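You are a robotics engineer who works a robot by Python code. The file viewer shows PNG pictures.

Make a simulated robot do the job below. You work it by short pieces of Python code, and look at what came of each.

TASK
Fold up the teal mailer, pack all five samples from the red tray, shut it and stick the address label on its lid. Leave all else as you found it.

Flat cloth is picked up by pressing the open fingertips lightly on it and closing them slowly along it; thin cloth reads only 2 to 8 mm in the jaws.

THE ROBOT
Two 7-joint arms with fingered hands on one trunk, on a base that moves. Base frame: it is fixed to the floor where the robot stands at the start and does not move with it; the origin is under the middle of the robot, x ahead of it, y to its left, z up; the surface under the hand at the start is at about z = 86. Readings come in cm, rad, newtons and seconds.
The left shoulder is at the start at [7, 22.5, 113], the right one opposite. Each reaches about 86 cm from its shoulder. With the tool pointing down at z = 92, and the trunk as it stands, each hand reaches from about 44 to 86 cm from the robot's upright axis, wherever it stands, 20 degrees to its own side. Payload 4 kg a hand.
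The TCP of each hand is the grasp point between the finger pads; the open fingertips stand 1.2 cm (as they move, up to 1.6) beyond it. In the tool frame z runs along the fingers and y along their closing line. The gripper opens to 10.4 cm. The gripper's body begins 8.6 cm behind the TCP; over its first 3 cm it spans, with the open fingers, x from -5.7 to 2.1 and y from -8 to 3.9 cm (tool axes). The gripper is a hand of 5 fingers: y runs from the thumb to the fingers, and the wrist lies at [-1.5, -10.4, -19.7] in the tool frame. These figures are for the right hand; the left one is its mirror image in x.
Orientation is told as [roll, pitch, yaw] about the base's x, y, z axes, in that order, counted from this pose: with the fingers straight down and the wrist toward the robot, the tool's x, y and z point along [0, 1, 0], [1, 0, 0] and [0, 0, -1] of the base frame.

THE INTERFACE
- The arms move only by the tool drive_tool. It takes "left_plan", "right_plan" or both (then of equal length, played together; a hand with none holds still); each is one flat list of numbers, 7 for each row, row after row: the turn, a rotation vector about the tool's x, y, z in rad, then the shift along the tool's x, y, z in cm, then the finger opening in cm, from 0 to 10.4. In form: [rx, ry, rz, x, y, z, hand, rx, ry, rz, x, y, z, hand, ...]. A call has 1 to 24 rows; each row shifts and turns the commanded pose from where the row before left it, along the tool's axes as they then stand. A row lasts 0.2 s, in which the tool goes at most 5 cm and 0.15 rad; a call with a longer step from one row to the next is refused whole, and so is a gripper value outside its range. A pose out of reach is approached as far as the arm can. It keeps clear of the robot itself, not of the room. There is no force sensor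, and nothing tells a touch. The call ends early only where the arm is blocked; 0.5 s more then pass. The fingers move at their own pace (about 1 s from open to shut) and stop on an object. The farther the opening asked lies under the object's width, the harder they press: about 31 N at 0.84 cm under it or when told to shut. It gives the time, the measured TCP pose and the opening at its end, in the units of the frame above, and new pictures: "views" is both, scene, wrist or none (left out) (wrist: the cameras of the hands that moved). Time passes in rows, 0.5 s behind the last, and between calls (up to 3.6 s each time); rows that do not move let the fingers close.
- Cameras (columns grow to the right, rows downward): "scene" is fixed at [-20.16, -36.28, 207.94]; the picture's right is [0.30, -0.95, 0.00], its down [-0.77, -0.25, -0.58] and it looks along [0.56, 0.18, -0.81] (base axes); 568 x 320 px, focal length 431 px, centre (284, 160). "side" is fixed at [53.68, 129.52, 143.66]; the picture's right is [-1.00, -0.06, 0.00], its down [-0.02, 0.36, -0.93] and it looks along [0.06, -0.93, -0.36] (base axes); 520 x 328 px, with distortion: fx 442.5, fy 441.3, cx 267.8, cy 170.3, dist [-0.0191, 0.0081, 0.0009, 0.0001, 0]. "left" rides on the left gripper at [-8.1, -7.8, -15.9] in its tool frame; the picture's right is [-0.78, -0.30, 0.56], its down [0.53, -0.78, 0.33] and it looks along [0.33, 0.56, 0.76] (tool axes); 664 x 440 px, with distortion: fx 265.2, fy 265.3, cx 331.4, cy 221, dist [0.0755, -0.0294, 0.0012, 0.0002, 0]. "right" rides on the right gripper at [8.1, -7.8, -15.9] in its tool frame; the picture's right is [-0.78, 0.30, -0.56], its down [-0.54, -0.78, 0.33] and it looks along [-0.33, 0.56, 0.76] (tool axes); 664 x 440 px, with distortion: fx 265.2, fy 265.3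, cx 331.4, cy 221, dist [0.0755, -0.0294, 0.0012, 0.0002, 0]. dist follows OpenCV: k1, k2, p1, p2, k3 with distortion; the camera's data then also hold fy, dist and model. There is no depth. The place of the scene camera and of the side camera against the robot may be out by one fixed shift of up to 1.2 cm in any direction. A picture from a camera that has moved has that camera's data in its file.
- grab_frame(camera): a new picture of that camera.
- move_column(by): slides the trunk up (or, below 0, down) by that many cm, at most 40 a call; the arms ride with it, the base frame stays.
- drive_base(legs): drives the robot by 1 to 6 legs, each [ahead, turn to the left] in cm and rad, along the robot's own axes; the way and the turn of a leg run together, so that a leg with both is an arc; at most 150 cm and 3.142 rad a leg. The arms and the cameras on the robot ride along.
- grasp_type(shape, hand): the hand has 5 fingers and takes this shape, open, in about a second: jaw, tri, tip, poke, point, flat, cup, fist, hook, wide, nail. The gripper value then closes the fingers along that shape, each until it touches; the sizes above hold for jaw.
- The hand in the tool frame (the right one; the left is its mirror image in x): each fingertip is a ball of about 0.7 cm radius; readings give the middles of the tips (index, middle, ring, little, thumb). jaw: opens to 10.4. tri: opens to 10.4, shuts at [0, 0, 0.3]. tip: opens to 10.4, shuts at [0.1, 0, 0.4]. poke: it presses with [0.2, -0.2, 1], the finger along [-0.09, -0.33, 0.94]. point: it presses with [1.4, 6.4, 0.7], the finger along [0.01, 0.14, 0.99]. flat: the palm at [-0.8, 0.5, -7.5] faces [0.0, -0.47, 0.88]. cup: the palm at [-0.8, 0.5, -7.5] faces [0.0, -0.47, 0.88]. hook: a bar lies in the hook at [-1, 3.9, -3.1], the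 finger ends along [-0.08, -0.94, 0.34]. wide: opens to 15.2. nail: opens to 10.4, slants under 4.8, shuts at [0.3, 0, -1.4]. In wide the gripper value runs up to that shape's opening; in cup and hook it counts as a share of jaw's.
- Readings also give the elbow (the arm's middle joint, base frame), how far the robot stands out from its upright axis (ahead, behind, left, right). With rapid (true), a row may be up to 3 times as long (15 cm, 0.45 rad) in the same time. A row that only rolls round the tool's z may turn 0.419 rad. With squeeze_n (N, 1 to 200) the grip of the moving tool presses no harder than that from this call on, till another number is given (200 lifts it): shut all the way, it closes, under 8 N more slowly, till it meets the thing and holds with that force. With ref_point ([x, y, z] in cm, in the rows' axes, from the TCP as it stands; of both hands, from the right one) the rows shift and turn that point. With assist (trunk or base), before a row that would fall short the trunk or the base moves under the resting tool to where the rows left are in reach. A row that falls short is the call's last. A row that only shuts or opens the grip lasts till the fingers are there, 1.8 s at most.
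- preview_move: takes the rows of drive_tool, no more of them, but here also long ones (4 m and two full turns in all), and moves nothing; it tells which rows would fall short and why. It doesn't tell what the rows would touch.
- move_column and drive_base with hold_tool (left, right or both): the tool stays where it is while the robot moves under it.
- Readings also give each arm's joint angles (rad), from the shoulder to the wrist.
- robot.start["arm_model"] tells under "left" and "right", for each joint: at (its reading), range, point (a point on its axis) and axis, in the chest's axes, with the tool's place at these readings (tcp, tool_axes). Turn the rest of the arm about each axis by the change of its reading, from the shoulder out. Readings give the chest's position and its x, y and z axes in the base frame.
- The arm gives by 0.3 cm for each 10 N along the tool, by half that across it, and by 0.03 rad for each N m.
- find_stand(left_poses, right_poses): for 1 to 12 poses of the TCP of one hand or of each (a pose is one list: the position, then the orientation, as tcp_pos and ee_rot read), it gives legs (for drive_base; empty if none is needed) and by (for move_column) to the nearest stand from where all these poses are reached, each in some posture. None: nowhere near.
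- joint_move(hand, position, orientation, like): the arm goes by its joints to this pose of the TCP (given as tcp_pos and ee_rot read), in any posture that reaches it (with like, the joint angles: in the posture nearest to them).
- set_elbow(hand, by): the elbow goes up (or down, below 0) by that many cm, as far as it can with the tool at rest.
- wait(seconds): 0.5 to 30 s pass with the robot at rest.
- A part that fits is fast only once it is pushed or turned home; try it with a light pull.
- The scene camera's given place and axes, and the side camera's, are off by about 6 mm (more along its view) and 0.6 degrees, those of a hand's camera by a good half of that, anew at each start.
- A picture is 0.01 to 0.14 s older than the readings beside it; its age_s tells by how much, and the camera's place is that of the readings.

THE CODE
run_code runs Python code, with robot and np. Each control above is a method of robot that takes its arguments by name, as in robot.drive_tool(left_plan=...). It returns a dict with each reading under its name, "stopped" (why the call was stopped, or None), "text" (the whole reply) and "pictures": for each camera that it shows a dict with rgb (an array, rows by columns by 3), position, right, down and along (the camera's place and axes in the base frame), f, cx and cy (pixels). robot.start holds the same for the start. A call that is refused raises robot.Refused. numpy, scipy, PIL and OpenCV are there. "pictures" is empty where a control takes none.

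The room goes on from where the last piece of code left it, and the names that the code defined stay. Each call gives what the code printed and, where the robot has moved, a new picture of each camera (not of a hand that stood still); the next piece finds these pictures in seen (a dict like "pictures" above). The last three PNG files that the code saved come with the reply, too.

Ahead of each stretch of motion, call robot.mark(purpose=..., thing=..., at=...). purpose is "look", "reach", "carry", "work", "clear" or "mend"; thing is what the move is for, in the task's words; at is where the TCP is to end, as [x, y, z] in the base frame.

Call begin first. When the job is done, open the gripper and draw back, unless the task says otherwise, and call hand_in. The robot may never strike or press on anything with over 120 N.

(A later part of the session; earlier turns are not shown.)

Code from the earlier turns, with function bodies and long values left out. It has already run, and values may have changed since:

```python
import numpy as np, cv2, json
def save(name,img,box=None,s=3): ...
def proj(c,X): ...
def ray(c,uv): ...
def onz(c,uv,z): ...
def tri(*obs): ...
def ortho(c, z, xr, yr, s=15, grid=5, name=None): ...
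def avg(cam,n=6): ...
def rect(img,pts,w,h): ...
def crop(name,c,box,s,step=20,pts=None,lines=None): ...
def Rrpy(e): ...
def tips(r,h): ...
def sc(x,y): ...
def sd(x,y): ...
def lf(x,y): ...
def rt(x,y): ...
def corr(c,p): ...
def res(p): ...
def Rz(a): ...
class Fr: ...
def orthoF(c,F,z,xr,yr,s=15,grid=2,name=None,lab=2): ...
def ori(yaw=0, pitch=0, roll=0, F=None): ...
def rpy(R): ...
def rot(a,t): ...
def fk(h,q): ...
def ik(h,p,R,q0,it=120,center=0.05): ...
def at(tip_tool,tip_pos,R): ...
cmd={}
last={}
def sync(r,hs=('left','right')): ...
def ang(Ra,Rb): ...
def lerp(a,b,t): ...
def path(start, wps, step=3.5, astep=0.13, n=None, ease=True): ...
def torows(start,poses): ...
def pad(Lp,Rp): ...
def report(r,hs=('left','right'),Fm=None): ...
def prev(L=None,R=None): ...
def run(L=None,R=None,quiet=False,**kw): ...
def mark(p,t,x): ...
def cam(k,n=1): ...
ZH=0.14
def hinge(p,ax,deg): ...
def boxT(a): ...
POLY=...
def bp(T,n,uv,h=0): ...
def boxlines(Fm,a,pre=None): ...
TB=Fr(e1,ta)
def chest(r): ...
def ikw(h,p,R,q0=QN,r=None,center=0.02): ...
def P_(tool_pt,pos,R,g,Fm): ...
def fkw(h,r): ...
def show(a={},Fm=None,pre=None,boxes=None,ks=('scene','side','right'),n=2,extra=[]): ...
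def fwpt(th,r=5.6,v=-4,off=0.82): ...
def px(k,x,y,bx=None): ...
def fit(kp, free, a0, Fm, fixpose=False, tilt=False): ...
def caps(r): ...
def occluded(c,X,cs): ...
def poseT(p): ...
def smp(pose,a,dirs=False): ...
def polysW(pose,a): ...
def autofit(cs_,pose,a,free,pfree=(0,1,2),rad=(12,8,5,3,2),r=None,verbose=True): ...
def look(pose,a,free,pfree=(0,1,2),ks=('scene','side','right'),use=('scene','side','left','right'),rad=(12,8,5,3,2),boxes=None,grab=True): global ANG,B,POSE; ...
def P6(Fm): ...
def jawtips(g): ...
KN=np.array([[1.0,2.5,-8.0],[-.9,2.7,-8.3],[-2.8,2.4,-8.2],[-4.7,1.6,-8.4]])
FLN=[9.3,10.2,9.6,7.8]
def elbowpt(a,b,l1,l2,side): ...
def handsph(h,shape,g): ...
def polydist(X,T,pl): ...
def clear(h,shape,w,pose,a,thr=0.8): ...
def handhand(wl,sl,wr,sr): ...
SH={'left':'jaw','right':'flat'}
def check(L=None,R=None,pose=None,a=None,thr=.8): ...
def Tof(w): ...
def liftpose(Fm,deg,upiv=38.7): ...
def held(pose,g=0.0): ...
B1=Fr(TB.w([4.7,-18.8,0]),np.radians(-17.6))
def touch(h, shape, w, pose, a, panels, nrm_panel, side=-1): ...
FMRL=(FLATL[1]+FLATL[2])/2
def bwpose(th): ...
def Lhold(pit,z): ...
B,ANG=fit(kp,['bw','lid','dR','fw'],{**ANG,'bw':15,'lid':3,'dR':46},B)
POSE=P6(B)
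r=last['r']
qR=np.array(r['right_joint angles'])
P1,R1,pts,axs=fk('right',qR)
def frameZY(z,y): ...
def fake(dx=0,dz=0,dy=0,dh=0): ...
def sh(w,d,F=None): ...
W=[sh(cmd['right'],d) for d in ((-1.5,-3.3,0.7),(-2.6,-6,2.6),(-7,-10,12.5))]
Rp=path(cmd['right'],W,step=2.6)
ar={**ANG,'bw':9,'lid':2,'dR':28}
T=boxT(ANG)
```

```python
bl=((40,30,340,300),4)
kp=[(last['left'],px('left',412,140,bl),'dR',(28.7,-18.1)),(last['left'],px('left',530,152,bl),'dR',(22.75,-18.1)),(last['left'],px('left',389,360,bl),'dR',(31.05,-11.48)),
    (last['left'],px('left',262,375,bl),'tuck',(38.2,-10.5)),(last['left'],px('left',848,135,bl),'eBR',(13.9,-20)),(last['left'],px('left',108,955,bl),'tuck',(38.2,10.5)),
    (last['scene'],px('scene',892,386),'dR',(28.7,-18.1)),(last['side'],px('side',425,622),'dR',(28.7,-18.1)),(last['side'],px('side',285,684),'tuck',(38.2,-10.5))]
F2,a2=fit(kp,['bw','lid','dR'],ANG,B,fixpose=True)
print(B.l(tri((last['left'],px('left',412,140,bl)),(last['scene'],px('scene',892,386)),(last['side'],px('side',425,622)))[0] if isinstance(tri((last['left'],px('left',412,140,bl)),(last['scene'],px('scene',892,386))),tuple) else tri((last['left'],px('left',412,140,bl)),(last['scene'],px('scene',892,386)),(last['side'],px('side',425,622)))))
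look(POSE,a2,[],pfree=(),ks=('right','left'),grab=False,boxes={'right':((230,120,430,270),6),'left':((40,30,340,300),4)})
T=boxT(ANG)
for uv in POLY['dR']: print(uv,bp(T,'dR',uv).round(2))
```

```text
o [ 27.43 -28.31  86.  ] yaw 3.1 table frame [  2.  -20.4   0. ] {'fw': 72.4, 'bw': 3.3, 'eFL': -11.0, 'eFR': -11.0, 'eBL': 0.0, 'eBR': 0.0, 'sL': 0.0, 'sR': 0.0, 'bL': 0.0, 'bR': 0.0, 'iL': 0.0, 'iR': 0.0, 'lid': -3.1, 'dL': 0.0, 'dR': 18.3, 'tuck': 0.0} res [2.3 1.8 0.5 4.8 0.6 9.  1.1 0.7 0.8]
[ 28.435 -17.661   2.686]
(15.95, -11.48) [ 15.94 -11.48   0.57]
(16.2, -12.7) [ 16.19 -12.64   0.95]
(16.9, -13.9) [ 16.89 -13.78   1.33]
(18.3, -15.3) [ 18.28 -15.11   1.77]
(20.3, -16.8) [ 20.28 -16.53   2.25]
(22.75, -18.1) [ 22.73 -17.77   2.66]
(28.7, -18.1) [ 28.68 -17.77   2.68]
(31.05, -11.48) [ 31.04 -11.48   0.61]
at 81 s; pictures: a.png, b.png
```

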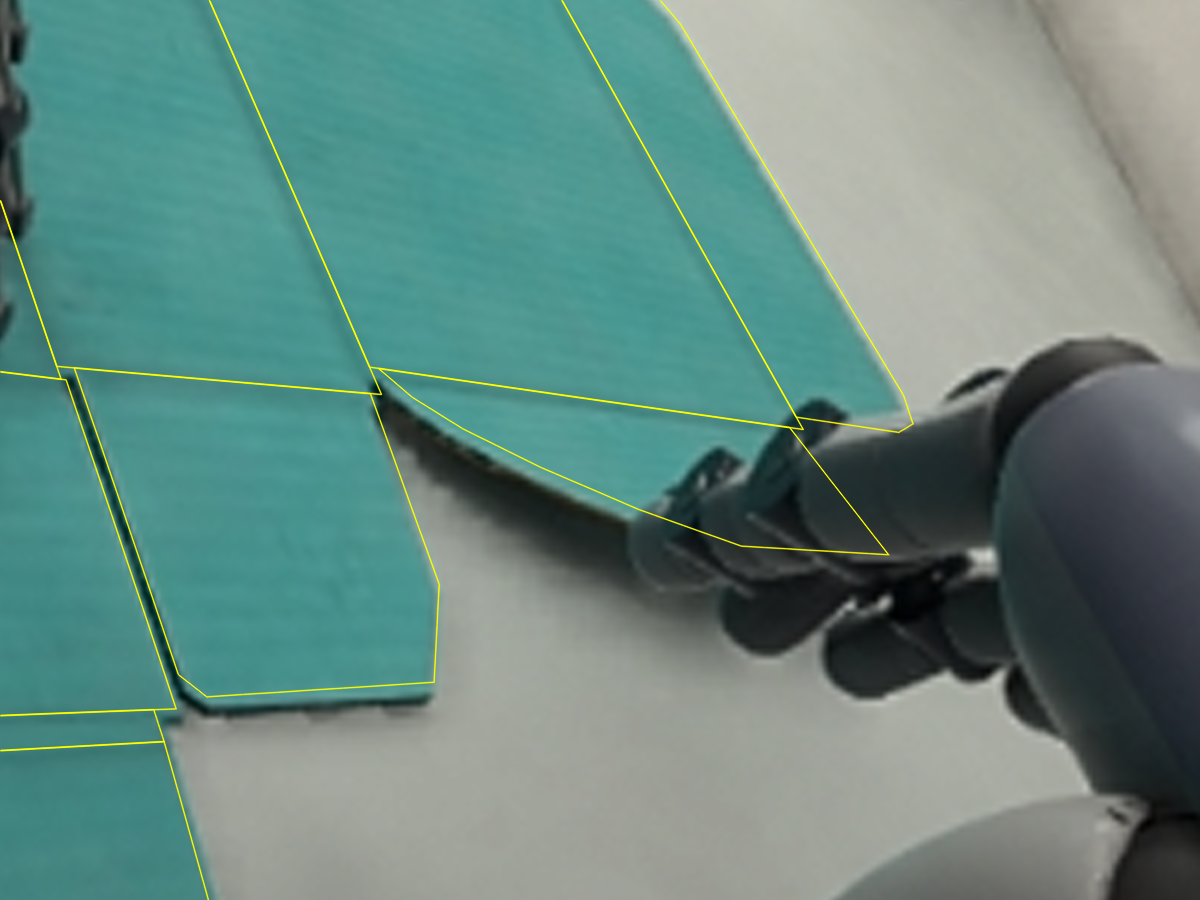

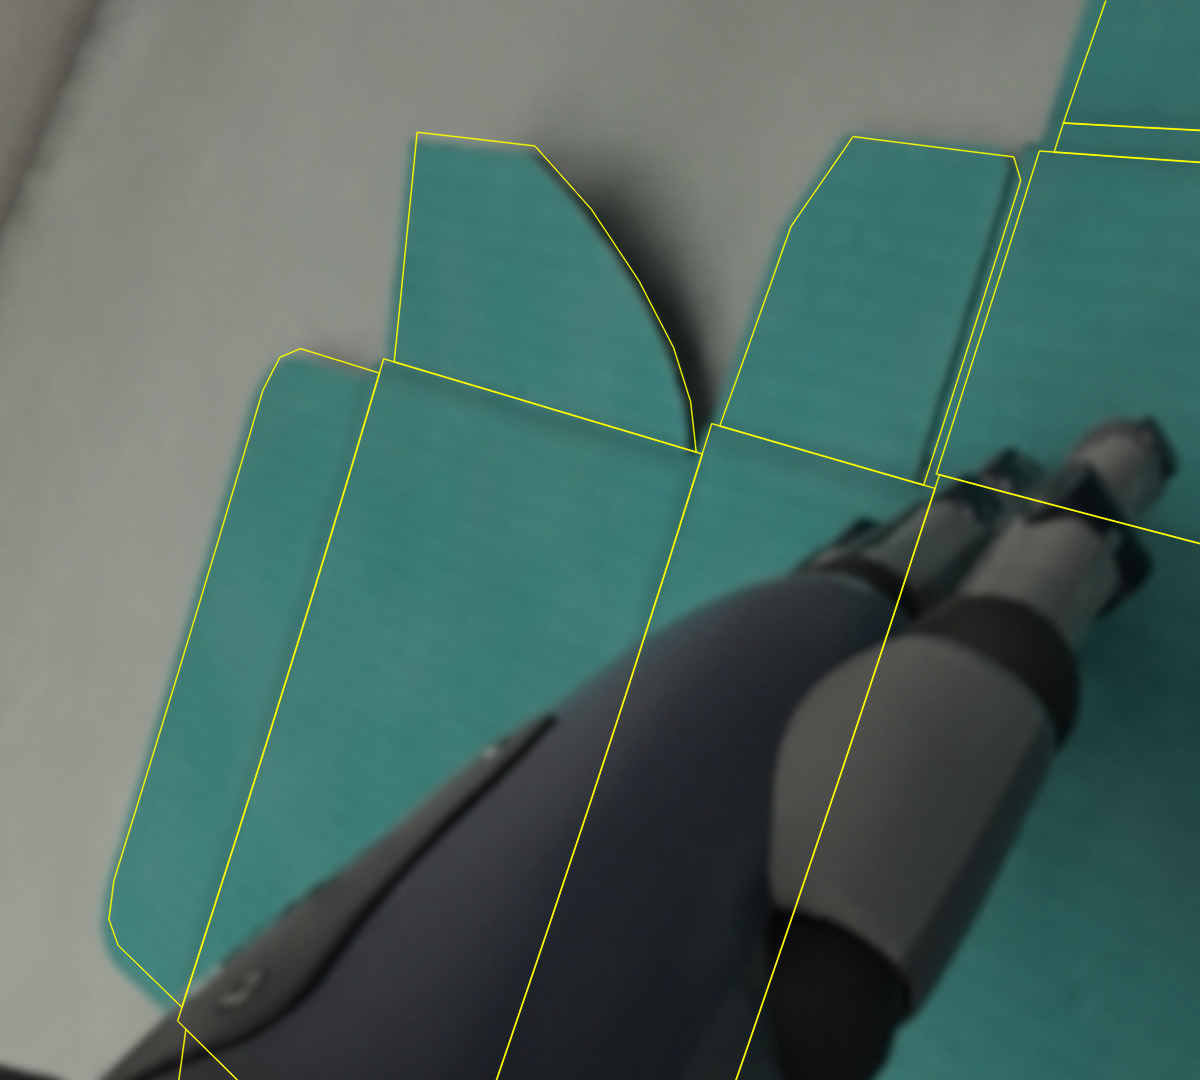

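```python
ANG={**ANG,'bw':3.3,'lid':-3.1,'dR':18}
r=last['r']; piv=B.l(tips(r,'left'))[1]; print('pivot',piv.round(2))
JM=np.array([-1.1,5.9,0.4])
def swing(deg,F=B,pv=piv):
    c=F.w([pv[0],pv[1],0]); Rr_=Rz(np.radians(deg)); return Fr(c+Rr_@(F.o-c),F.a+np.radians(deg))
Bn=swing(-20.4); print(TB.l(Bn.o).round(2),np.degrees(Bn.a))
def wp(F,u,z): return P_(JM,(u,-24.8,z),ori(18,-15,0,F),10.4,F)
Rp=path(cmd['right'],[wp(B,10.5,4.0),wp(B,9.6,0.6)],step=3)
Rp+=path(Rp[-1],[wp(B,8.3,0.6)]+[wp(swing(d),8.3,0.6) for d in (-5,-10,-15,-20.4)],step=1.3,astep=0.07)
Lp=path(cmd['left'],[sh(cmd['left'],(0,0,0.9))],n=4)
n1=len(path(cmd['right'],[wp(B,10.5,4.0),wp(B,9.6,0.6)],step=3))
print(n1,len(Rp))
for i,w in enumerate(Rp):
    print(i,B.l(w[0]+jawtips(10.4)@w[1].T).round(1).tolist(),handhand(Lp[-1],'flat',w,'jaw'))
print(clear('right','jaw',Rp[-1],P6(Bn),ANG,1.5))
prev(L=Lp,R=Rp)
```

```text
pivot [  6.42 -11.15   0.53]
[  5.48 -17.47   0.  ] -17.33705852530734
7 15
0 [[10.2, -23.4, 9.6], [11.4, -24.5, 9.5], [12.6, -25.6, 9.8], [13.4, -27.2, 11.5], [3.0, -32.3, 6.3]] idx/idx 13.7
1 [[10.2, -23.3, 8.3], [11.4, -24.5, 8.2], [12.4, -25.8, 8.5], [13.0, -27.4, 10.2], [2.0, -31.2, 5.1]] idx/idx 13.2
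2 [[10.2, -23.2, 7.0], [11.2, -24.6, 6.9], [12.1, -25.9, 7.3], [12.4, -27.6, 9.0], [1.1, -30.1, 3.9]] cam/cam 12.6
3 [[10.2, -23.1, 5.7], [11.0, -24.6, 5.6], [11.7, -26.1, 6.0], [11.8, -27.8, 7.7], [0.2, -28.9, 2.6]] cam/cam 10.1
4 [[10.0, -23.2, 4.4], [10.6, -24.8, 4.4], [11.2, -26.3, 4.8], [11.1, -28.0, 6.5], [-0.6, -27.7, 1.4]] cam/cam 7.7
5 [[9.5, -23.2, 2.0], [10.0, -24.8, 2.0], [10.5, -26.3, 2.4], [10.3, -28.0, 4.1], [-1.3, -27.3, -0.9]] cam/cam 7.8
6 [[9.1, -23.2, 0.6], [9.6, -24.8, 0.6], [10.1, -26.3, 1.0], [10.0, -28.0, 2.7], [-1.7, -27.3, -2.3]] cam/cam 8.4
7 [[8.5, -23.2, 0.6], [9.1, -24.8, 0.6], [9.5, -26.3, 1.0], [9.4, -28.0, 2.7], [-2.2, -27.3, -2.3]] cam/cam 8.5
8 [[7.5, -23.2, 0.6], [8.0, -24.8, 0.6], [8.5, -26.4, 1.0], [8.3, -28.0, 2.7], [-3.3, -27.1, -2.3]] cam/cam 8.3
9 [[6.8, -23.2, 0.6], [7.2, -24.9, 0.6], [7.5, -26.5, 1.0], [7.3, -28.1, 2.7], [-4.3, -26.5, -2.3]] cam/cam 7.4
10 [[6.1, -23.2, 0.6], [6.4, -24.9, 0.6], [6.6, -26.5, 1.0], [6.2, -28.1, 2.7], [-5.2, -25.8, -2.3]] cam/cam 6.6
11 [[5.3, -23.2, 0.6], [5.5, -24.9, 0.6], [5.7, -26.5, 1.0], [5.2, -28.1, 2.7], [-6.0, -25.1, -2.3]] cam/cam 5.9
12 [[4.6, -23.1, 0.6], [4.7, -24.8, 0.6], [4.7, -26.4, 1.0], [4.2, -28.0, 2.7], [-6.9, -24.3, -2.3]] cam/cam 5.2
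13 [[3.9, -23.0, 0.6], [3.9, -24.7, 0.6], [3.8, -26.3, 1.0], [3.2, -27.8, 2.7], [-7.6, -23.4, -2.3]] cam/cam 4.6
14 [[3.5, -22.9, 0.6], [3.4, -24.6, 0.6], [3.3, -26.2, 1.0], [2.6, -27.7, 2.7], [-8.0, -23.0, -2.3]] cam/cam 4.3
{'iR': 'th -0.7', 'table': 'th -0.8'}
PREVIEW(15 rows): every row is in reach
left fingertips at the last pose, as now bent (base frame): [[32.3, -40.4, 86.6], [34.1, -38.9, 85.8], [34.8, -36.7, 86.4], [34.8, -33.9, 88.3], [28.0, -40.9, 90.0]]
right fingertips at the last pose, as now bent (base frame): [[32.2, -51.0, 86.7], [32.2, -52.7, 86.6], [32.2, -54.3, 87.0], [31.5, -56.0, 88.9], [20.7, -51.3, 83.8]]
at 81 s; pictures: scene, side
```

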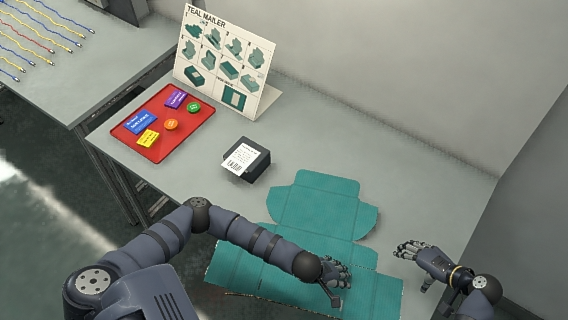

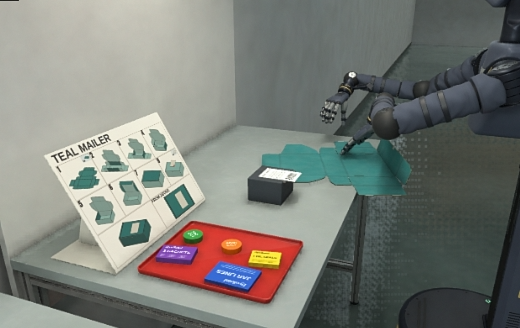

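```python
def wp(F,u,z): return P_(JM,(u,-24.8,z),ori(20,7,0,F),10.4,F)
R1=path(cmd['right'],[wp(B,10.5,4.0),wp(B,9.6,0.6)],step=3)
R2=path(R1[-1],[wp(B,8.3,0.6)]+[wp(swing(d),8.3,0.6) for d in (-5,-10,-15,-20.4)],step=1.3,astep=0.07)
Lp=path(cmd['left'],[sh(cmd['left'],(0,0,0.9))],n=4)
for i,w in enumerate(R1+R2):
    if i%3==0 or i==len(R1+R2)-1: print(i,B.l(w[0]+jawtips(10.4)@w[1].T).round(1).tolist(),handhand(Lp[-1],'flat',w,'jaw'))
c=clear('right','jaw',R2[-1],P6(Bn),ANG,1.0); print(c)
if prev(L=Lp,R=R1+R2) and B.l(R2[-1][0]+jawtips(10.4)@R2[-1][1].T)[4,2]>1.8:
    mark('mend','teal mailer',R2[-1][0])
    run(L=Lp,R=R1+R2)
    look(P6(Bn),ANG,[],ks=('scene','right','left'))
```

```text
0 [[10.2, -23.4, 9.7], [11.5, -24.5, 9.6], [12.7, -25.6, 9.9], [13.5, -27.1, 11.6], [3.0, -32.5, 6.8]] idx/idx 13.7
3 [[10.3, -23.1, 6.4], [11.2, -24.5, 6.3], [12.1, -25.9, 6.7], [12.8, -27.4, 8.4], [0.5, -30.0, 6.1]] cam/cam 11.2
6 [[9.4, -23.2, 2.0], [10.0, -24.8, 1.9], [10.6, -26.3, 2.3], [11.2, -27.7, 4.2], [-1.5, -27.8, 3.5]] cam/cam 6.6
9 [[7.5, -23.2, 0.6], [8.0, -24.8, 0.6], [8.7, -26.3, 1.0], [9.2, -27.7, 2.8], [-3.5, -27.6, 2.2]] cam/cam 5.6
12 [[5.3, -23.2, 0.6], [5.5, -24.9, 0.6], [5.9, -26.5, 1.0], [6.1, -28.0, 2.8], [-6.3, -25.5, 2.2]] cam/cam 2.8
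15 [[3.5, -22.9, 0.6], [3.4, -24.6, 0.6], [3.6, -26.2, 1.0], [3.6, -27.8, 2.8], [-8.3, -23.4, 2.2]] cam/cam 0.5
{'iR': 'idx -0.3', 'table': 'mid -0.1'}
PREVIEW(16 rows): every row is in reach
left fingertips at the last pose, as now bent (base frame): [[32.3, -40.4, 86.6], [34.1, -38.9, 85.8], [34.8, -36.7, 86.4], [34.8, -33.9, 88.3], [28.0, -40.9, 90.0]]
right fingertips at the last pose, as now bent (base frame): [[32.1, -51.0, 86.7], [32.2, -52.7, 86.6], [32.4, -54.2, 87.0], [32.5, -55.9, 89.0], [20.4, -51.7, 88.2]]
t 85.0
left tcp(B) [-2.64 -5.25  2.13] err [ 0.26 -0.35  0.67] rot err [-0.031 -0.037  0.008] w 0.0 q [ 1.16  0.12 -1.52  1.62  0.86 -1.45  1.15]
   tips(B) [[4.44, -12.55, 1.68], [6.19, -11.12, 0.73], [7.16, -8.96, 1.48], [7.26, -6.15, 3.32], [0.05, -12.76, 4.92]]
right tcp(B) [ -2.01 -23.61   1.86] err [ 0.37 -0.15  0.14] rot err [-0.005 -0.017 -0.003] w 10.3 q [ 0.56  0.94 -0.73  1.89  0.85 -1.17  0.39]
   tips(B) [[3.59, -23.06, 0.91], [3.81, -24.8, 0.86], [3.98, -26.4, 1.19], [3.91, -27.95, 3.09], [-7.99, -23.56, 2.3]]
pose [ 29.94 -27.03  -0.2    0.     0.     0.  ] yaw -11.6 TB [  4.01 -18.44   0.  ] {} n [178, 132, 69, 39] med 0.83
at 85 s; pictures: scene, right, left, side, a.png, b.png, c.png
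```

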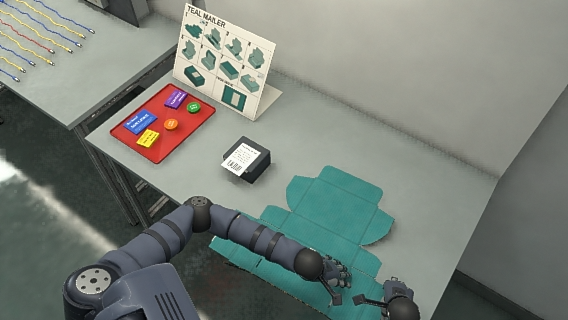

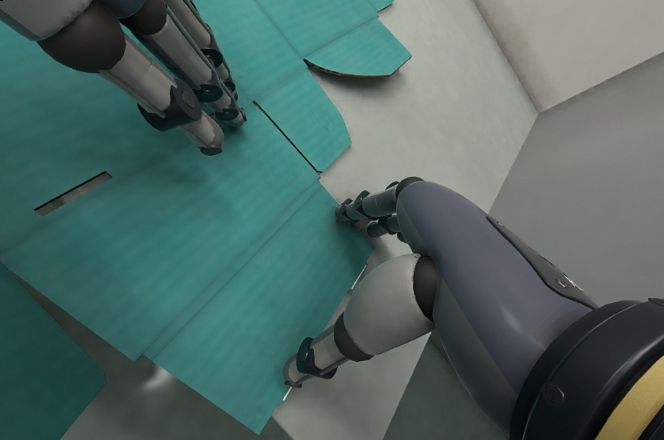

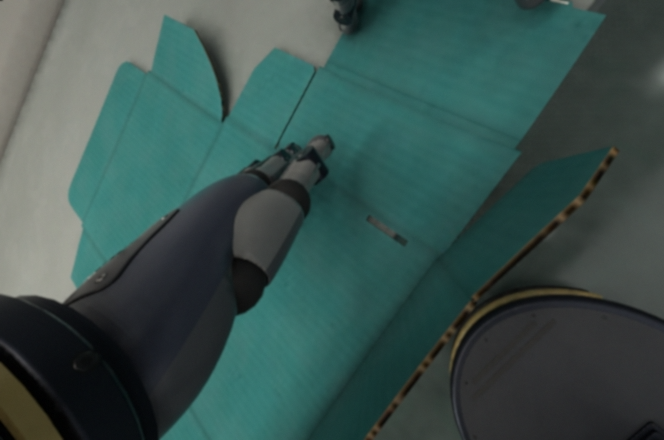

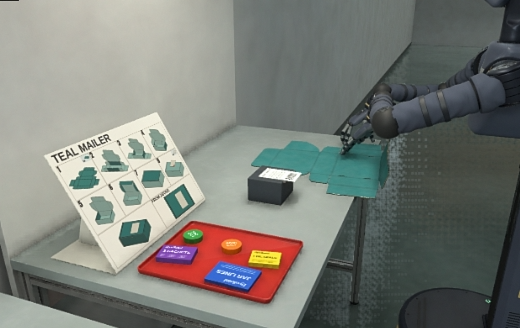

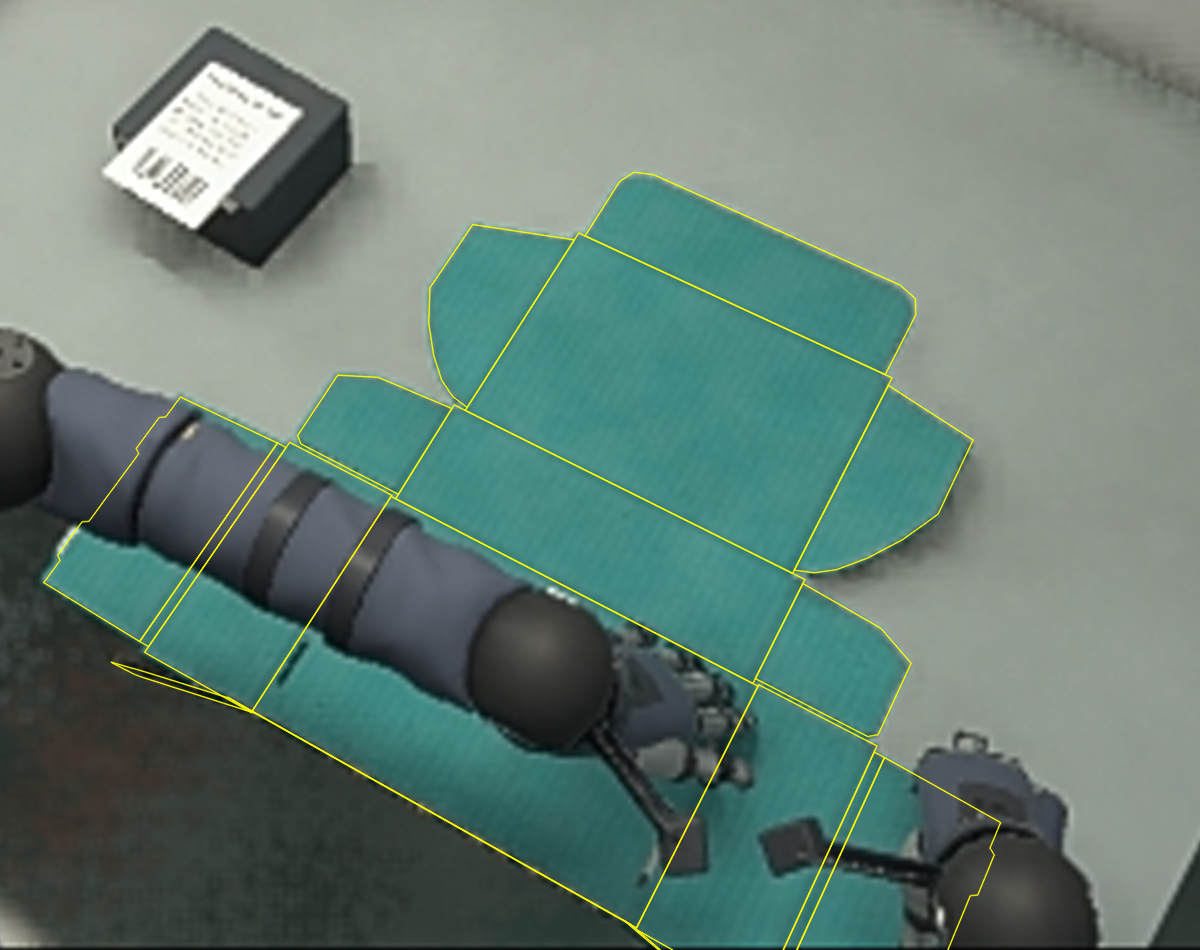

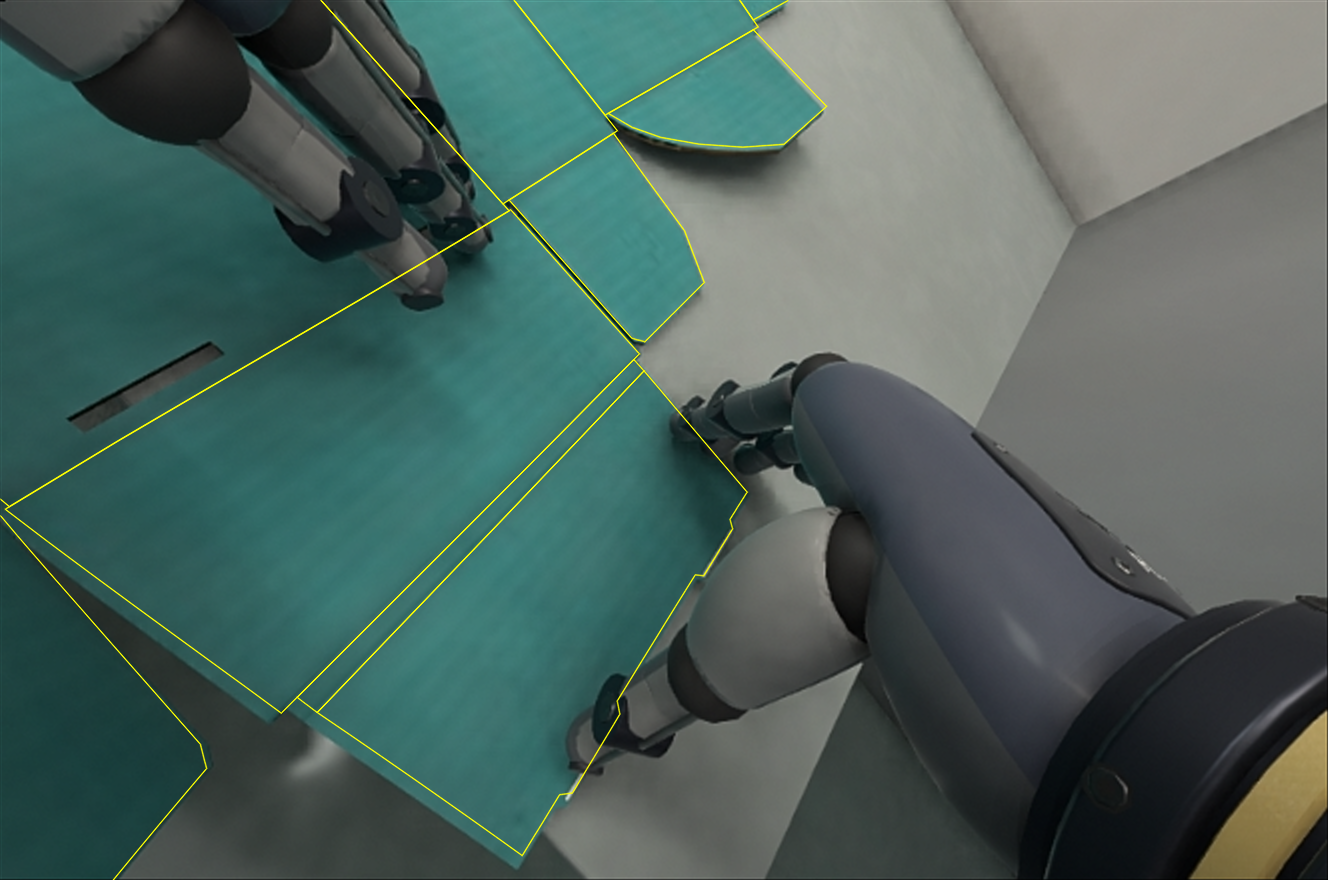

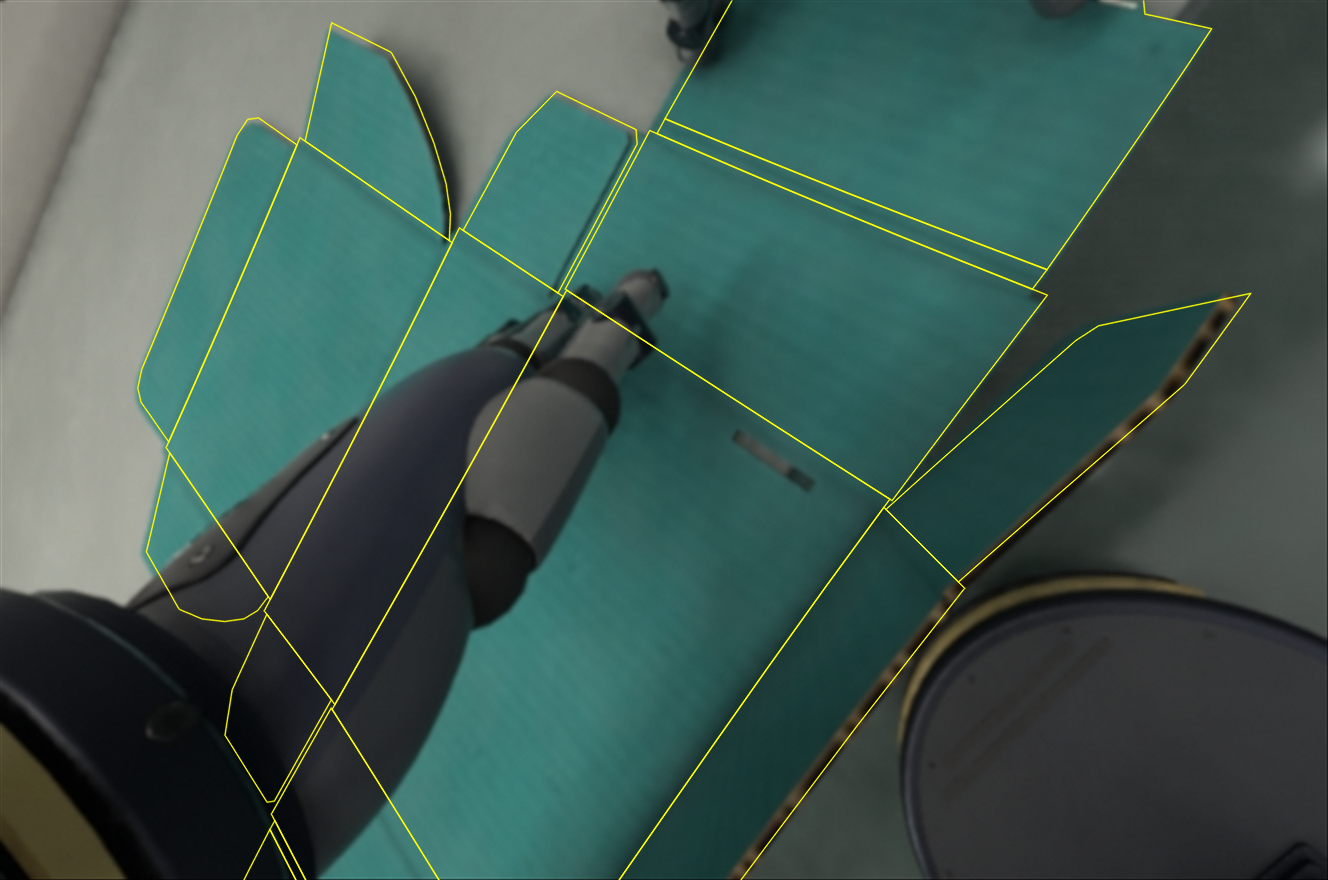

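```python
Rr_=cmd['right'][1]; print(B.l(cmd['right'][0]+Rr_@JM))
def wq(u,v,z): return P_(JM,(u,v,z),Rr_,10.4,B)
Lp=path(cmd['left'],[sh(cmd['left'],(0,0,1.0))],n=3)
Rp=[wq(7.6,-24.8,1.2),wq(8.8,-24.8,1.2),wq(9.2,-24.8,0.55),wq(8.6,-24.8,0.55),wq(7.9,-24.8,0.55),wq(7.2,-24.8,0.55),wq(6.6,-24.8,0.55)]
mark('mend','teal mailer',Rp[-1][0])
run(L=Lp,R=Rp)
look(P6(swing(-5,B,(7,-10))),ANG,[],ks=('scene','right'))
```

```text
[  7.344 -24.684   0.6  ]
t 86.9
left tcp(B) [-3.52 -7.23  2.47] err [ 0.24 -0.01  0.01] rot err [-0.007 -0.012  0.007] w 0.0 q [ 1.17  0.11 -1.5   1.61  0.89 -1.47  1.13]
   tips(B) [[5.15, -12.5, 1.67], [6.41, -10.65, 0.73], [6.87, -8.34, 1.48], [6.32, -5.62, 3.38], [1.06, -13.85, 5.03]]
right tcp(B) [  1.1  -25.26   1.69] err [ 0.39 -0.1   0.02] rot err [-0.002 -0.014 -0.004] w 10.29 q [ 0.53  0.96 -0.72  1.92  0.85 -1.16  0.4 ]
   tips(B) [[6.52, -23.25, 0.76], [7.4, -24.83, 0.64], [7.59, -26.46, 1.0], [7.92, -27.97, 2.9], [-4.71, -26.72, 2.15]]
pose [ 30.62 -26.61  -0.27   0.     0.     0.  ] yaw -15.3 TB [  4.53 -17.83   0.  ] {} n [181, 118, 67, 36] med 0.71
at 87 s; pictures: scene, right, left, side, a.png, b.png
```

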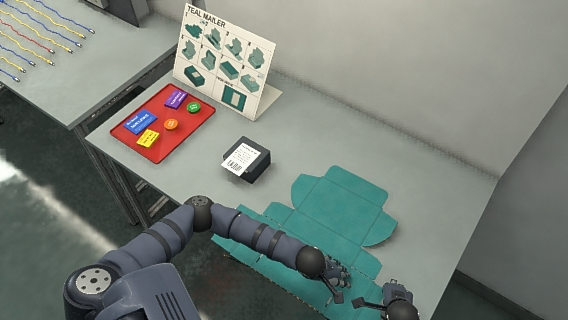

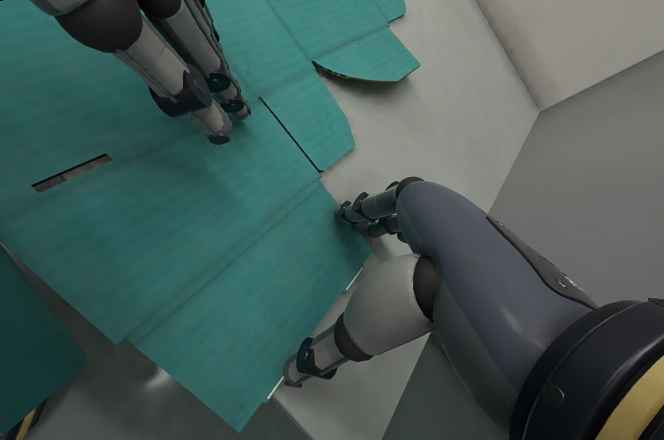

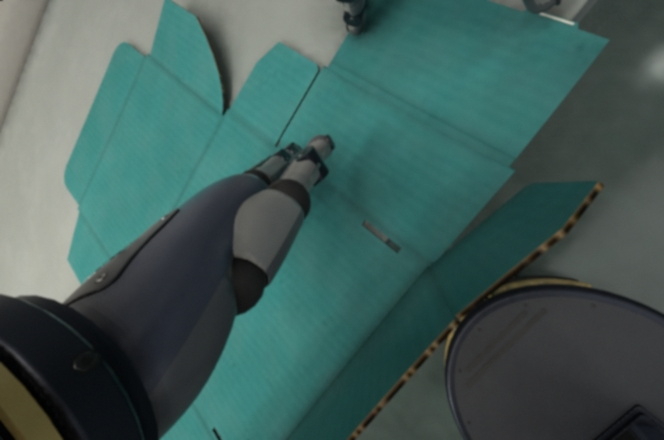

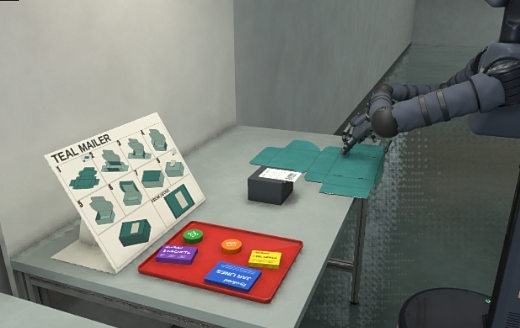

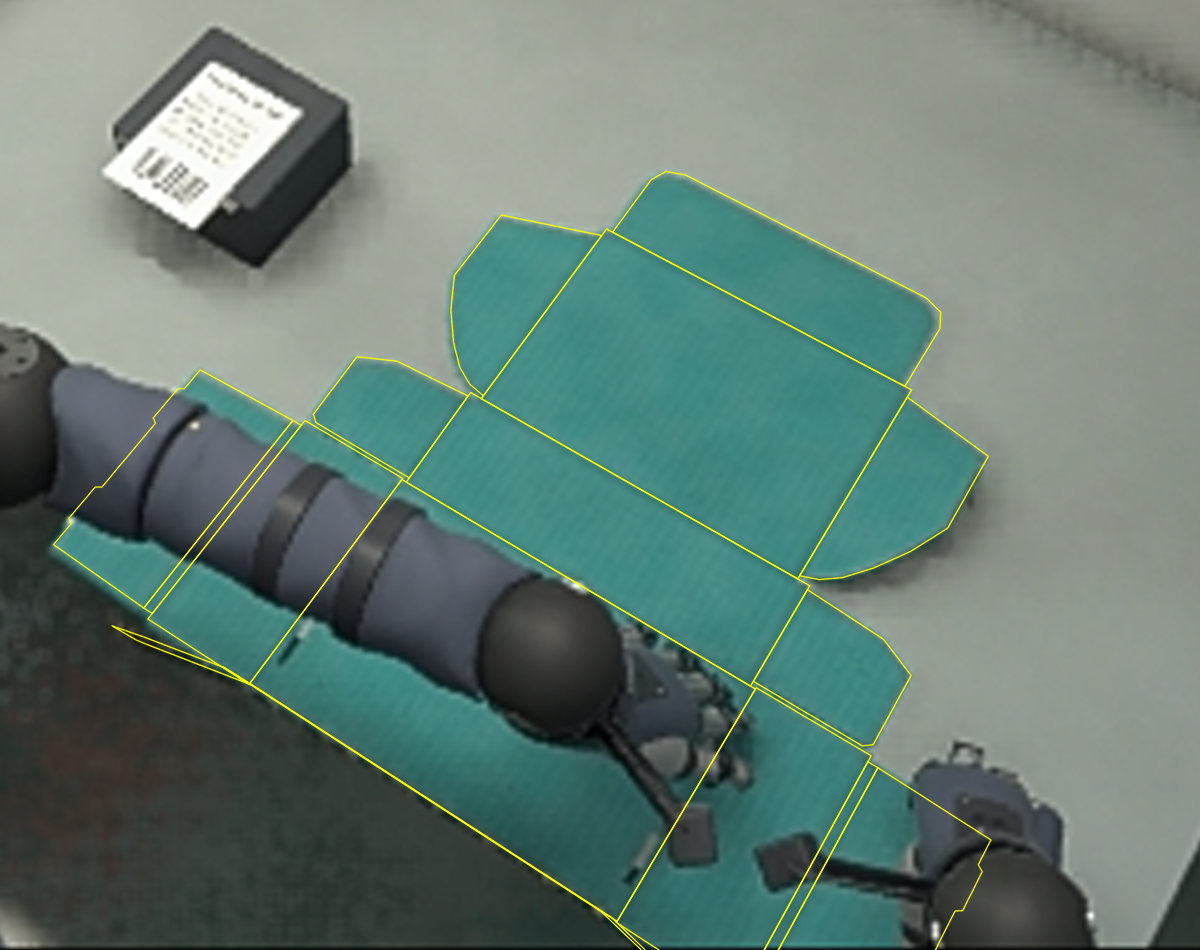

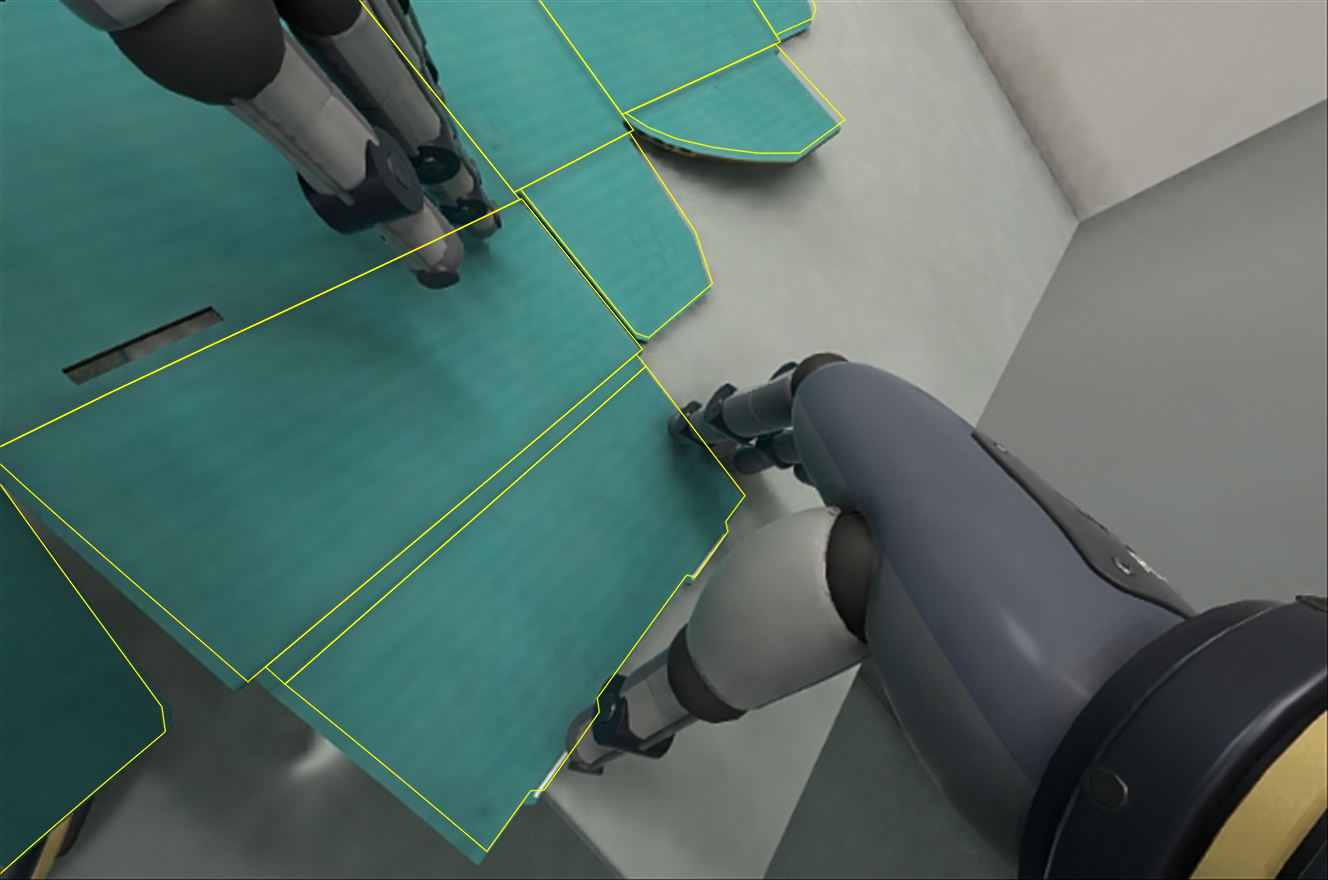

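```python
PF=POSE.copy(); a0=dict(ANG)
def Rup_(psi,dl,rho,F=None):
    F=F or B; c=np.cos(np.radians(dl))
    z=np.array([np.cos(np.radians(psi))*c,np.sin(np.radians(psi))*c,-np.sin(np.radians(dl))])
    return F.R@rot(np.array([0,-1.,0]),np.radians(rho))@frameZY(z,[0,0,-1])
def bw2(th):
    I=lambda xs,ys: float(np.interp(th,xs,ys))
    a={**a0,'bw':th,'lid':I([3.3,10,25],[-3.1,0,6]),'dR':I([3,15,35],[18,25,30])}; T=boxT(a)
    g=I([10,60,132],[9,8,6.5]); R=Rup_(I([3,35,90,132],[76,76,85,95]),I([3,8,15,35,90],[13,8,-4,-24,-28]),I([3,15,35,90,132],[0,14,34,86,122]))
    w=P_(jawtips(g)[1],bp(T,'lid',(25.2,I([3,8,15,35,60],[-14.5,-12,-10.8,-9.6,-9.3])),-.85),R,g,B)
    w,b=touch('right','jaw',w,PF,a,['bw','lid','dR'],'lid'); return w,a,b
Lh=P_(FMRL if False else np.array([1.0,10.5,-1.8]),(5.3,-1.5,-0.9),ori(-22,-3,0,B),10.4,B)
Lc=sh(Lh,(0,0,1.2))
print('L',ikw('left',Lh[0],Lh[1],q0=last['r']['left_joint angles'])[:3],clear('left','flat',Lc,PF,ANG,2.0))
q=np.array([0.63,0.26,-0.3,1.19,0.88,-1.16,2.19])
for th in (3.3,6,10,15,25,35,50,70,90,110,122,132):
    w,a,b=bw2(th); q,e,m,el=ikw('right',w[0],w[1],q0=q)
    print(th,'tip',B.l(w[0]+w[1]@jawtips(w[2])[1]).round(1),b[1:], 'q',q.round(2),'e%.1f'%e,'el',TB.l(el).round(0),clear('right','jaw',w,PF,a,1.2),handhand(Lc,'flat',w,'jaw'),clear('left','flat',Lc,PF,a,1.2))
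```

```text
L (array([ 0.815,  0.501, -1.472,  2.007,  0.223, -1.286,  1.176]), np.float64(1.2630066579678063e-08), np.float64(0.5059691803594522)) {'base': 'mid -0.7', 'fw': 'thB -0.6', 'table': 'mid -0.4'}
3.3 tip [ 25.2 -14.4  -9.7] ('dR', np.str_('th'), array([ 26.8, -15.4])) q [ 1.14  0.11 -0.43  0.03  1.2  -1.18  1.4 ] e5.6 el [ -6. -42.  25.] {'lid': 'th 0.2', 'dR': 'thB -0.5', 'table': 'palm -1.7'} mid/lit 22.2 {'base': 'mid -0.7', 'fw': 'thB -0.6', 'table': 'mid -0.4'}
6 tip [ 25.9 -13.   -9.5] ('lid', np.str_('th'), array([ 26.8, -11.6])) q [ 1.12  0.1  -0.49  0.03  1.35 -1.14  1.33] e5.5 el [ -6. -42.  24.] {'lid': 'th -0.0', 'dR': 'th -0.0', 'table': 'palm -1.7'} mid/lit 22.0 {'base': 'mid -0.7', 'fw': 'thB -0.6', 'table': 'mid -0.4'}
10 tip [ 26.9 -11.7  -8. ] ('lid', np.str_('th'), array([ 26.8, -11.2])) q [ 1.11  0.11 -0.49  0.03  1.5  -1.13  1.19] e5.2 el [ -6. -42.  24.] {'lid': 'th -0.0', 'dR': 'th -0.0', 'table': 'palm -1.7'} mid/lit 21.6 {'base': 'mid -0.7', 'fw': 'thB -0.6', 'table': 'mid -0.4'}
15 tip [ 27.8 -10.8  -5.7] ('lid', np.str_('th'), array([ 26.6, -11.9])) q [ 1.09  0.12 -0.4   0.03  1.64 -1.16  1.  ] e5.4 el [ -6. -43.  23.] {'lid': 'th -0.0', 'dR': 'th -0.0', 'table': 'palm -1.8'} mid/lit 21.4 {'base': 'mid -0.7', 'fw': 'thB -0.6', 'table': 'mid -0.4'}
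25 tip [ 27.7 -10.2   0.6] ('dR', np.str_('th'), array([ 26.8, -16.9])) q [ 1.09  0.15 -0.25  0.03  1.74 -1.27  0.77] e4.0 el [ -6. -44.  24.] {'lid': 'th 0.8', 'dR': 'th -0.8', 'table': 'palm -1.3'} mid/lit 20.4 {'base': 'mid -0.7', 'fw': 'thB -0.6', 'table': 'mid -0.4'}
35 tip [26.5 -9.6  5. ] ('dR', np.str_('th'), array([ 26.4, -17.7])) q [ 1.08  0.17 -0.13  0.03  1.81 -1.42  0.55] e4.2 el [ -7. -45.  23.] {'dR': 'th -0.8', 'table': 'lit 0.1'} mid/lit 19.5 {'base': 'mid -0.7', 'fw': 'thB -0.6', 'table': 'mid -0.4'}
50 tip [24.4 -9.4  9.7] ('dR', np.str_('th'), array([ 26.6, -17.4])) q [ 1.11  0.18 -0.06  0.03  1.76 -1.5   0.34] e2.0 el [ -6. -45.  24.] {'dR': 'th -0.9'} mid/lit 19.2 {'base': 'mid -0.7', 'fw': 'thB -0.6', 'table': 'mid -0.4'}
70 tip [19.7 -9.3 14.8] ('dR', np.str_('th'), array([ 26.9, -17. ])) q [ 2.97 -0.4  -0.31  0.03  1.5  -1.81 -3.  ] e114.6 el [-33. -27.  67.] {'dR': 'th -0.8'} mid/lit 18.6 {'base': 'mid -0.7', 'fw': 'thB -0.6', 'table': 'mid -0.4'}
90 tip [13.5 -9.3 17.8] ('dR', np.str_('th'), array([ 27.3, -16.7])) q [ 2.97 -0.4  -0.13  0.03  1.66 -1.93 -3.  ] e119.9 el [-33. -27.  67.] {'dR': 'th -0.7'} idx/lit 17.5 {'base': 'mid -0.7', 'fw': 'thB -0.6', 'table': 'mid -0.4'}
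110 tip [ 6.9 -9.3 18.4] ('dR', np.str_('th'), array([ 27.9, -16.2])) q [ 2.97 -0.4  -0.31  0.03  1.47 -1.88 -3.  ] e118.2 el [-33. -27.  67.] {'dR': 'th -0.7'} idx/ring 14.7 {'base': 'mid -0.7', 'fw': 'thB -0.6', 'table': 'mid -0.4'}
122 tip [ 2.9 -9.3 17.6] ('dR', np.str_('th'), array([ 28.2, -15.9])) q [ 2.97 -0.4  -0.13  0.03  1.65 -1.85 -3.  ] e126.0 el [-33. -27.  67.] {'lid': 'th 1.0', 'dR': 'th -0.7'} cam/th 13.0 {'base': 'mid -0.7', 'fw': 'thB -0.6', 'bw': 'ring 1.2', 'table': 'mid -0.4'}
132 tip [-0.2 -9.3 16.3] ('dR', np.str_('th'), array([ 28.5, -15.6])) q [ 2.97 -0.4  -0.3   0.03  1.48 -1.95 -3.  ] e123.7 el [-33. -27.  67.] {'lid': 'th 0.8', 'dR': 'th -0.6'} cam/th 10.9 {'base': 'mid -0.7', 'fw': 'thB -0.6', 'bw': 'ring 0.7', 'lid': 'wrist 0.3', 'tuck': 'wrist -0.9', 'table': 'mid -0.4'}
at 87 s; pictures: none, as the robot has not moved
```

```python
def touch(h,shape,w,pose,a,panels,nrm_panel,side=-1,parts=None):
    N,X,rr=handsph(h,shape,w[2])
    if parts: k=np.isin(N,parts); N,X,rr=N[k],X[k],rr[k]
    X=w[0]+X@w[1].T; T=boxT(a); P=poseT(pose); best=(-99,None,None,None)
    for n in panels:
        M=P@T[n]; Q=(X-M[:3,3])@M[:3,:3]; Q0=Q.copy(); Q0[:,2]=ZH; dl=polydist(Q0,np.eye(4),POLY[n])+.12
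        ok=dl<rr; pen=np.where(ok,-side*(Q[:,2]-ZH)+np.sqrt(np.maximum(rr**2-dl**2,0))+.12,-99); i=np.argmax(pen)
        if pen[i]>best[0]: best=(round(float(pen[i]),2),n,str(N[i]),Q[i,:2].round(1).tolist())
    nv=(P@T[nrm_panel])[:3,2]
    return (w[0]+side*nv*best[0],w[1],w[2]),best
FING=['idx','mid','ring','lit']
def bw2(th):
    I=lambda xs,ys: float(np.interp(th,xs,ys))
    a={**a0,'bw':th,'lid':I([3.3,10,25],[-3.1,0,6]),'dR':I([3,15,35],[18,25,30])}; T=boxT(a)
    g=I([10,60,132],[9,8,6.5]); R=Rup_(I([3,35,90,132],[66,68,82,95]),I([3,8,15,35,90],[13,8,-4,-22,-28]),I([3,15,35,90,132],[7,19,38,88,124]))
    w=P_(jawtips(g)[1],bp(T,'lid',(I([3,35,90],[25.6,25.2,24.5]),I([3,8,15,35,60],[-14.8,-12.3,-11,-9.6,-9.3])),-.85),R,g,B)
    w,b=touch('right','jaw',w,PF,a,['bw','lid','dR'],'lid',parts=FING); return w,a,b
FML=np.array([1.0,10.5,-1.8])
Lh=P_(FML,(5.8,-1.5,-0.8),ori(-22,4,0,B),10.4,B)
print('L',ikw('left',Lh[0],Lh[1],q0=last['r']['left_joint angles'])[:3],clear('left','flat',Lh,PF,ANG,2.0))
q=np.array([0.63,0.26,-0.3,1.19,0.88,-1.16,2.19])
for th in (3.3,6,10,15,25,35,50,70,90,110,122,132):
    w,a,b=bw2(th); q,e,m,el=ikw('right',w[0],w[1],q0=q)
    print(th,'tip',B.l(w[0]+w[1]@jawtips(w[2])[1]).round(1),b[1:], 'q',q.round(2),'e%.1f'%e,'el',TB.l(el).round(0),clear('right','jaw',w,PF,a,1.0),handhand(Lh,'flat',w,'jaw'),{k:v for k,v in clear('left','flat',Lh,PF,a,1.2).items() if k not in('base','table','fw')})
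```

```text
L (array([ 0.966,  0.476, -1.522,  1.973,  0.46 , -1.322,  1.178]), np.float64(2.7157226571914175e-09), np.float64(0.5398849402309953)) {'base': 'idx -0.7', 'fw': 'thB 0.9', 'bw': 'ring 1.4', 'table': 'mid -0.7'}
3.3 tip [ 25.6 -14.7   0.5] ('dR', 'lit', [20.7, -16.9]) q [ 0.95  0.3  -0.47  0.74  1.21 -1.19  1.89] e0.0 el [ -9. -49.  20.] {'dR': 'lit 0.0', 'table': 'mid -0.5'} mid/lit 19.8 {}
6 tip [ 25.5 -13.3   1.2] ('dR', 'lit', [20.0, -17.0]) q [ 0.92  0.34 -0.54  0.83  1.32 -1.11  1.89] e0.0 el [-10. -50.  19.] {'lid': 'ring 0.8', 'dR': 'lit 0.0', 'table': 'mid -0.1'} mid/lit 18.9 {}
10 tip [ 25.4 -11.9   2.5] ('dR', 'mid', [25.5, -11.6]) q [ 0.85  0.37 -0.52  0.91  1.43 -1.03  1.8 ] e0.0 el [-12. -51.  18.] {'lid': 'mid 0.0', 'dR': 'litP -0.1', 'table': 'mid 0.6'} mid/lit 18.2 {}
15 tip [ 25.  -11.    4.1] ('dR', 'idx', [27.0, -11.3]) q [ 0.77  0.36 -0.42  0.93  1.58 -0.99  1.56] e0.0 el [-13. -50.  16.] {'lid': 'idx -0.0', 'dR': 'idx -0.0'} mid/lit 17.7 {}
25 tip [ 23.7 -10.3   7.6] ('lid', 'mid', [25.3, -10.3]) q [ 0.67  0.3  -0.23  0.96  1.71 -1.05  1.25] e0.0 el [-15. -49.  13.] {'lid': 'mid -0.0', 'dR': 'idx 0.2'} mid/lit 17.3 {}
35 tip [22.  -9.6 10.1] ('lid', 'mid', [25.2, -9.6]) q [ 0.67  0.23 -0.08  0.86  1.84 -1.21  0.91] e0.0 el [-15. -47.  13.] {'lid': 'mid 0.0', 'dR': 'idx 0.5'} mid/lit 16.8 {}
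50 tip [18.9 -9.4 13.2] ('lid', 'mid', [25.0, -9.4]) q [ 0.62  0.24 -0.05  0.97  1.89 -1.29  0.72] e0.0 el [-16. -48.  12.] {'lid': 'mid -0.0', 'dR': 'idx 0.7'} mid/lit 16.6 {}
70 tip [13.7 -9.3 15.8] ('lid', 'mid', [24.8, -9.3]) q [ 0.54  0.29 -0.07  1.13  1.98 -1.36  0.46] e0.0 el [-18. -49.  11.] {'lid': 'mid -0.0', 'dR': 'lit 0.7'} idx/lit 15.1 {}
90 tip [ 8.  -9.3 16.5] ('lid', 'mid', [24.5, -9.3]) q [ 0.45  0.36 -0.1   1.3   2.05 -1.4   0.19] e0.0 el [-21. -51.  10.] {'lid': 'mid 0.0', 'dR': 'lit 0.6'} idx/lit 13.1 {}
110 tip [ 2.5 -9.3 15.5] ('lid', 'ring', [22.9, -9.6]) q [ 0.29  0.43 -0.09  1.52  2.05 -1.36 -0.05] e0.0 el [-25. -54.   9.] {'lid': 'ring -0.0', 'dR': 'th 0.6'} cam/th 10.5 {}
122 tip [-0.5 -9.3 14. ] ('lid', 'ring', [22.9, -9.7]) q [ 0.19  0.46 -0.07  1.64  2.03 -1.33 -0.23] e0.0 el [-29. -55.   8.] {'lid': 'ring 0.0', 'dR': 'th 0.1'} cam/th 9.1 {'tuck': 'wrist 1.1'}
132 tip [-2.8 -9.3 12.4] ('lid', 'ring', [22.9, -9.8]) q [ 0.09  0.47 -0.05  1.71  2.01 -1.3  -0.4 ] e0.0 el [-31. -55.   8.] {'lid': 'ring -0.0', 'dR': 'th -0.3'} th/ring 8.7 {'bw': 'ring 0.4', 'lid': 'wrist -2.2', 'tuck': 'wrist -3.7'}
at 87 s; pictures: none, as the robot has not moved
```

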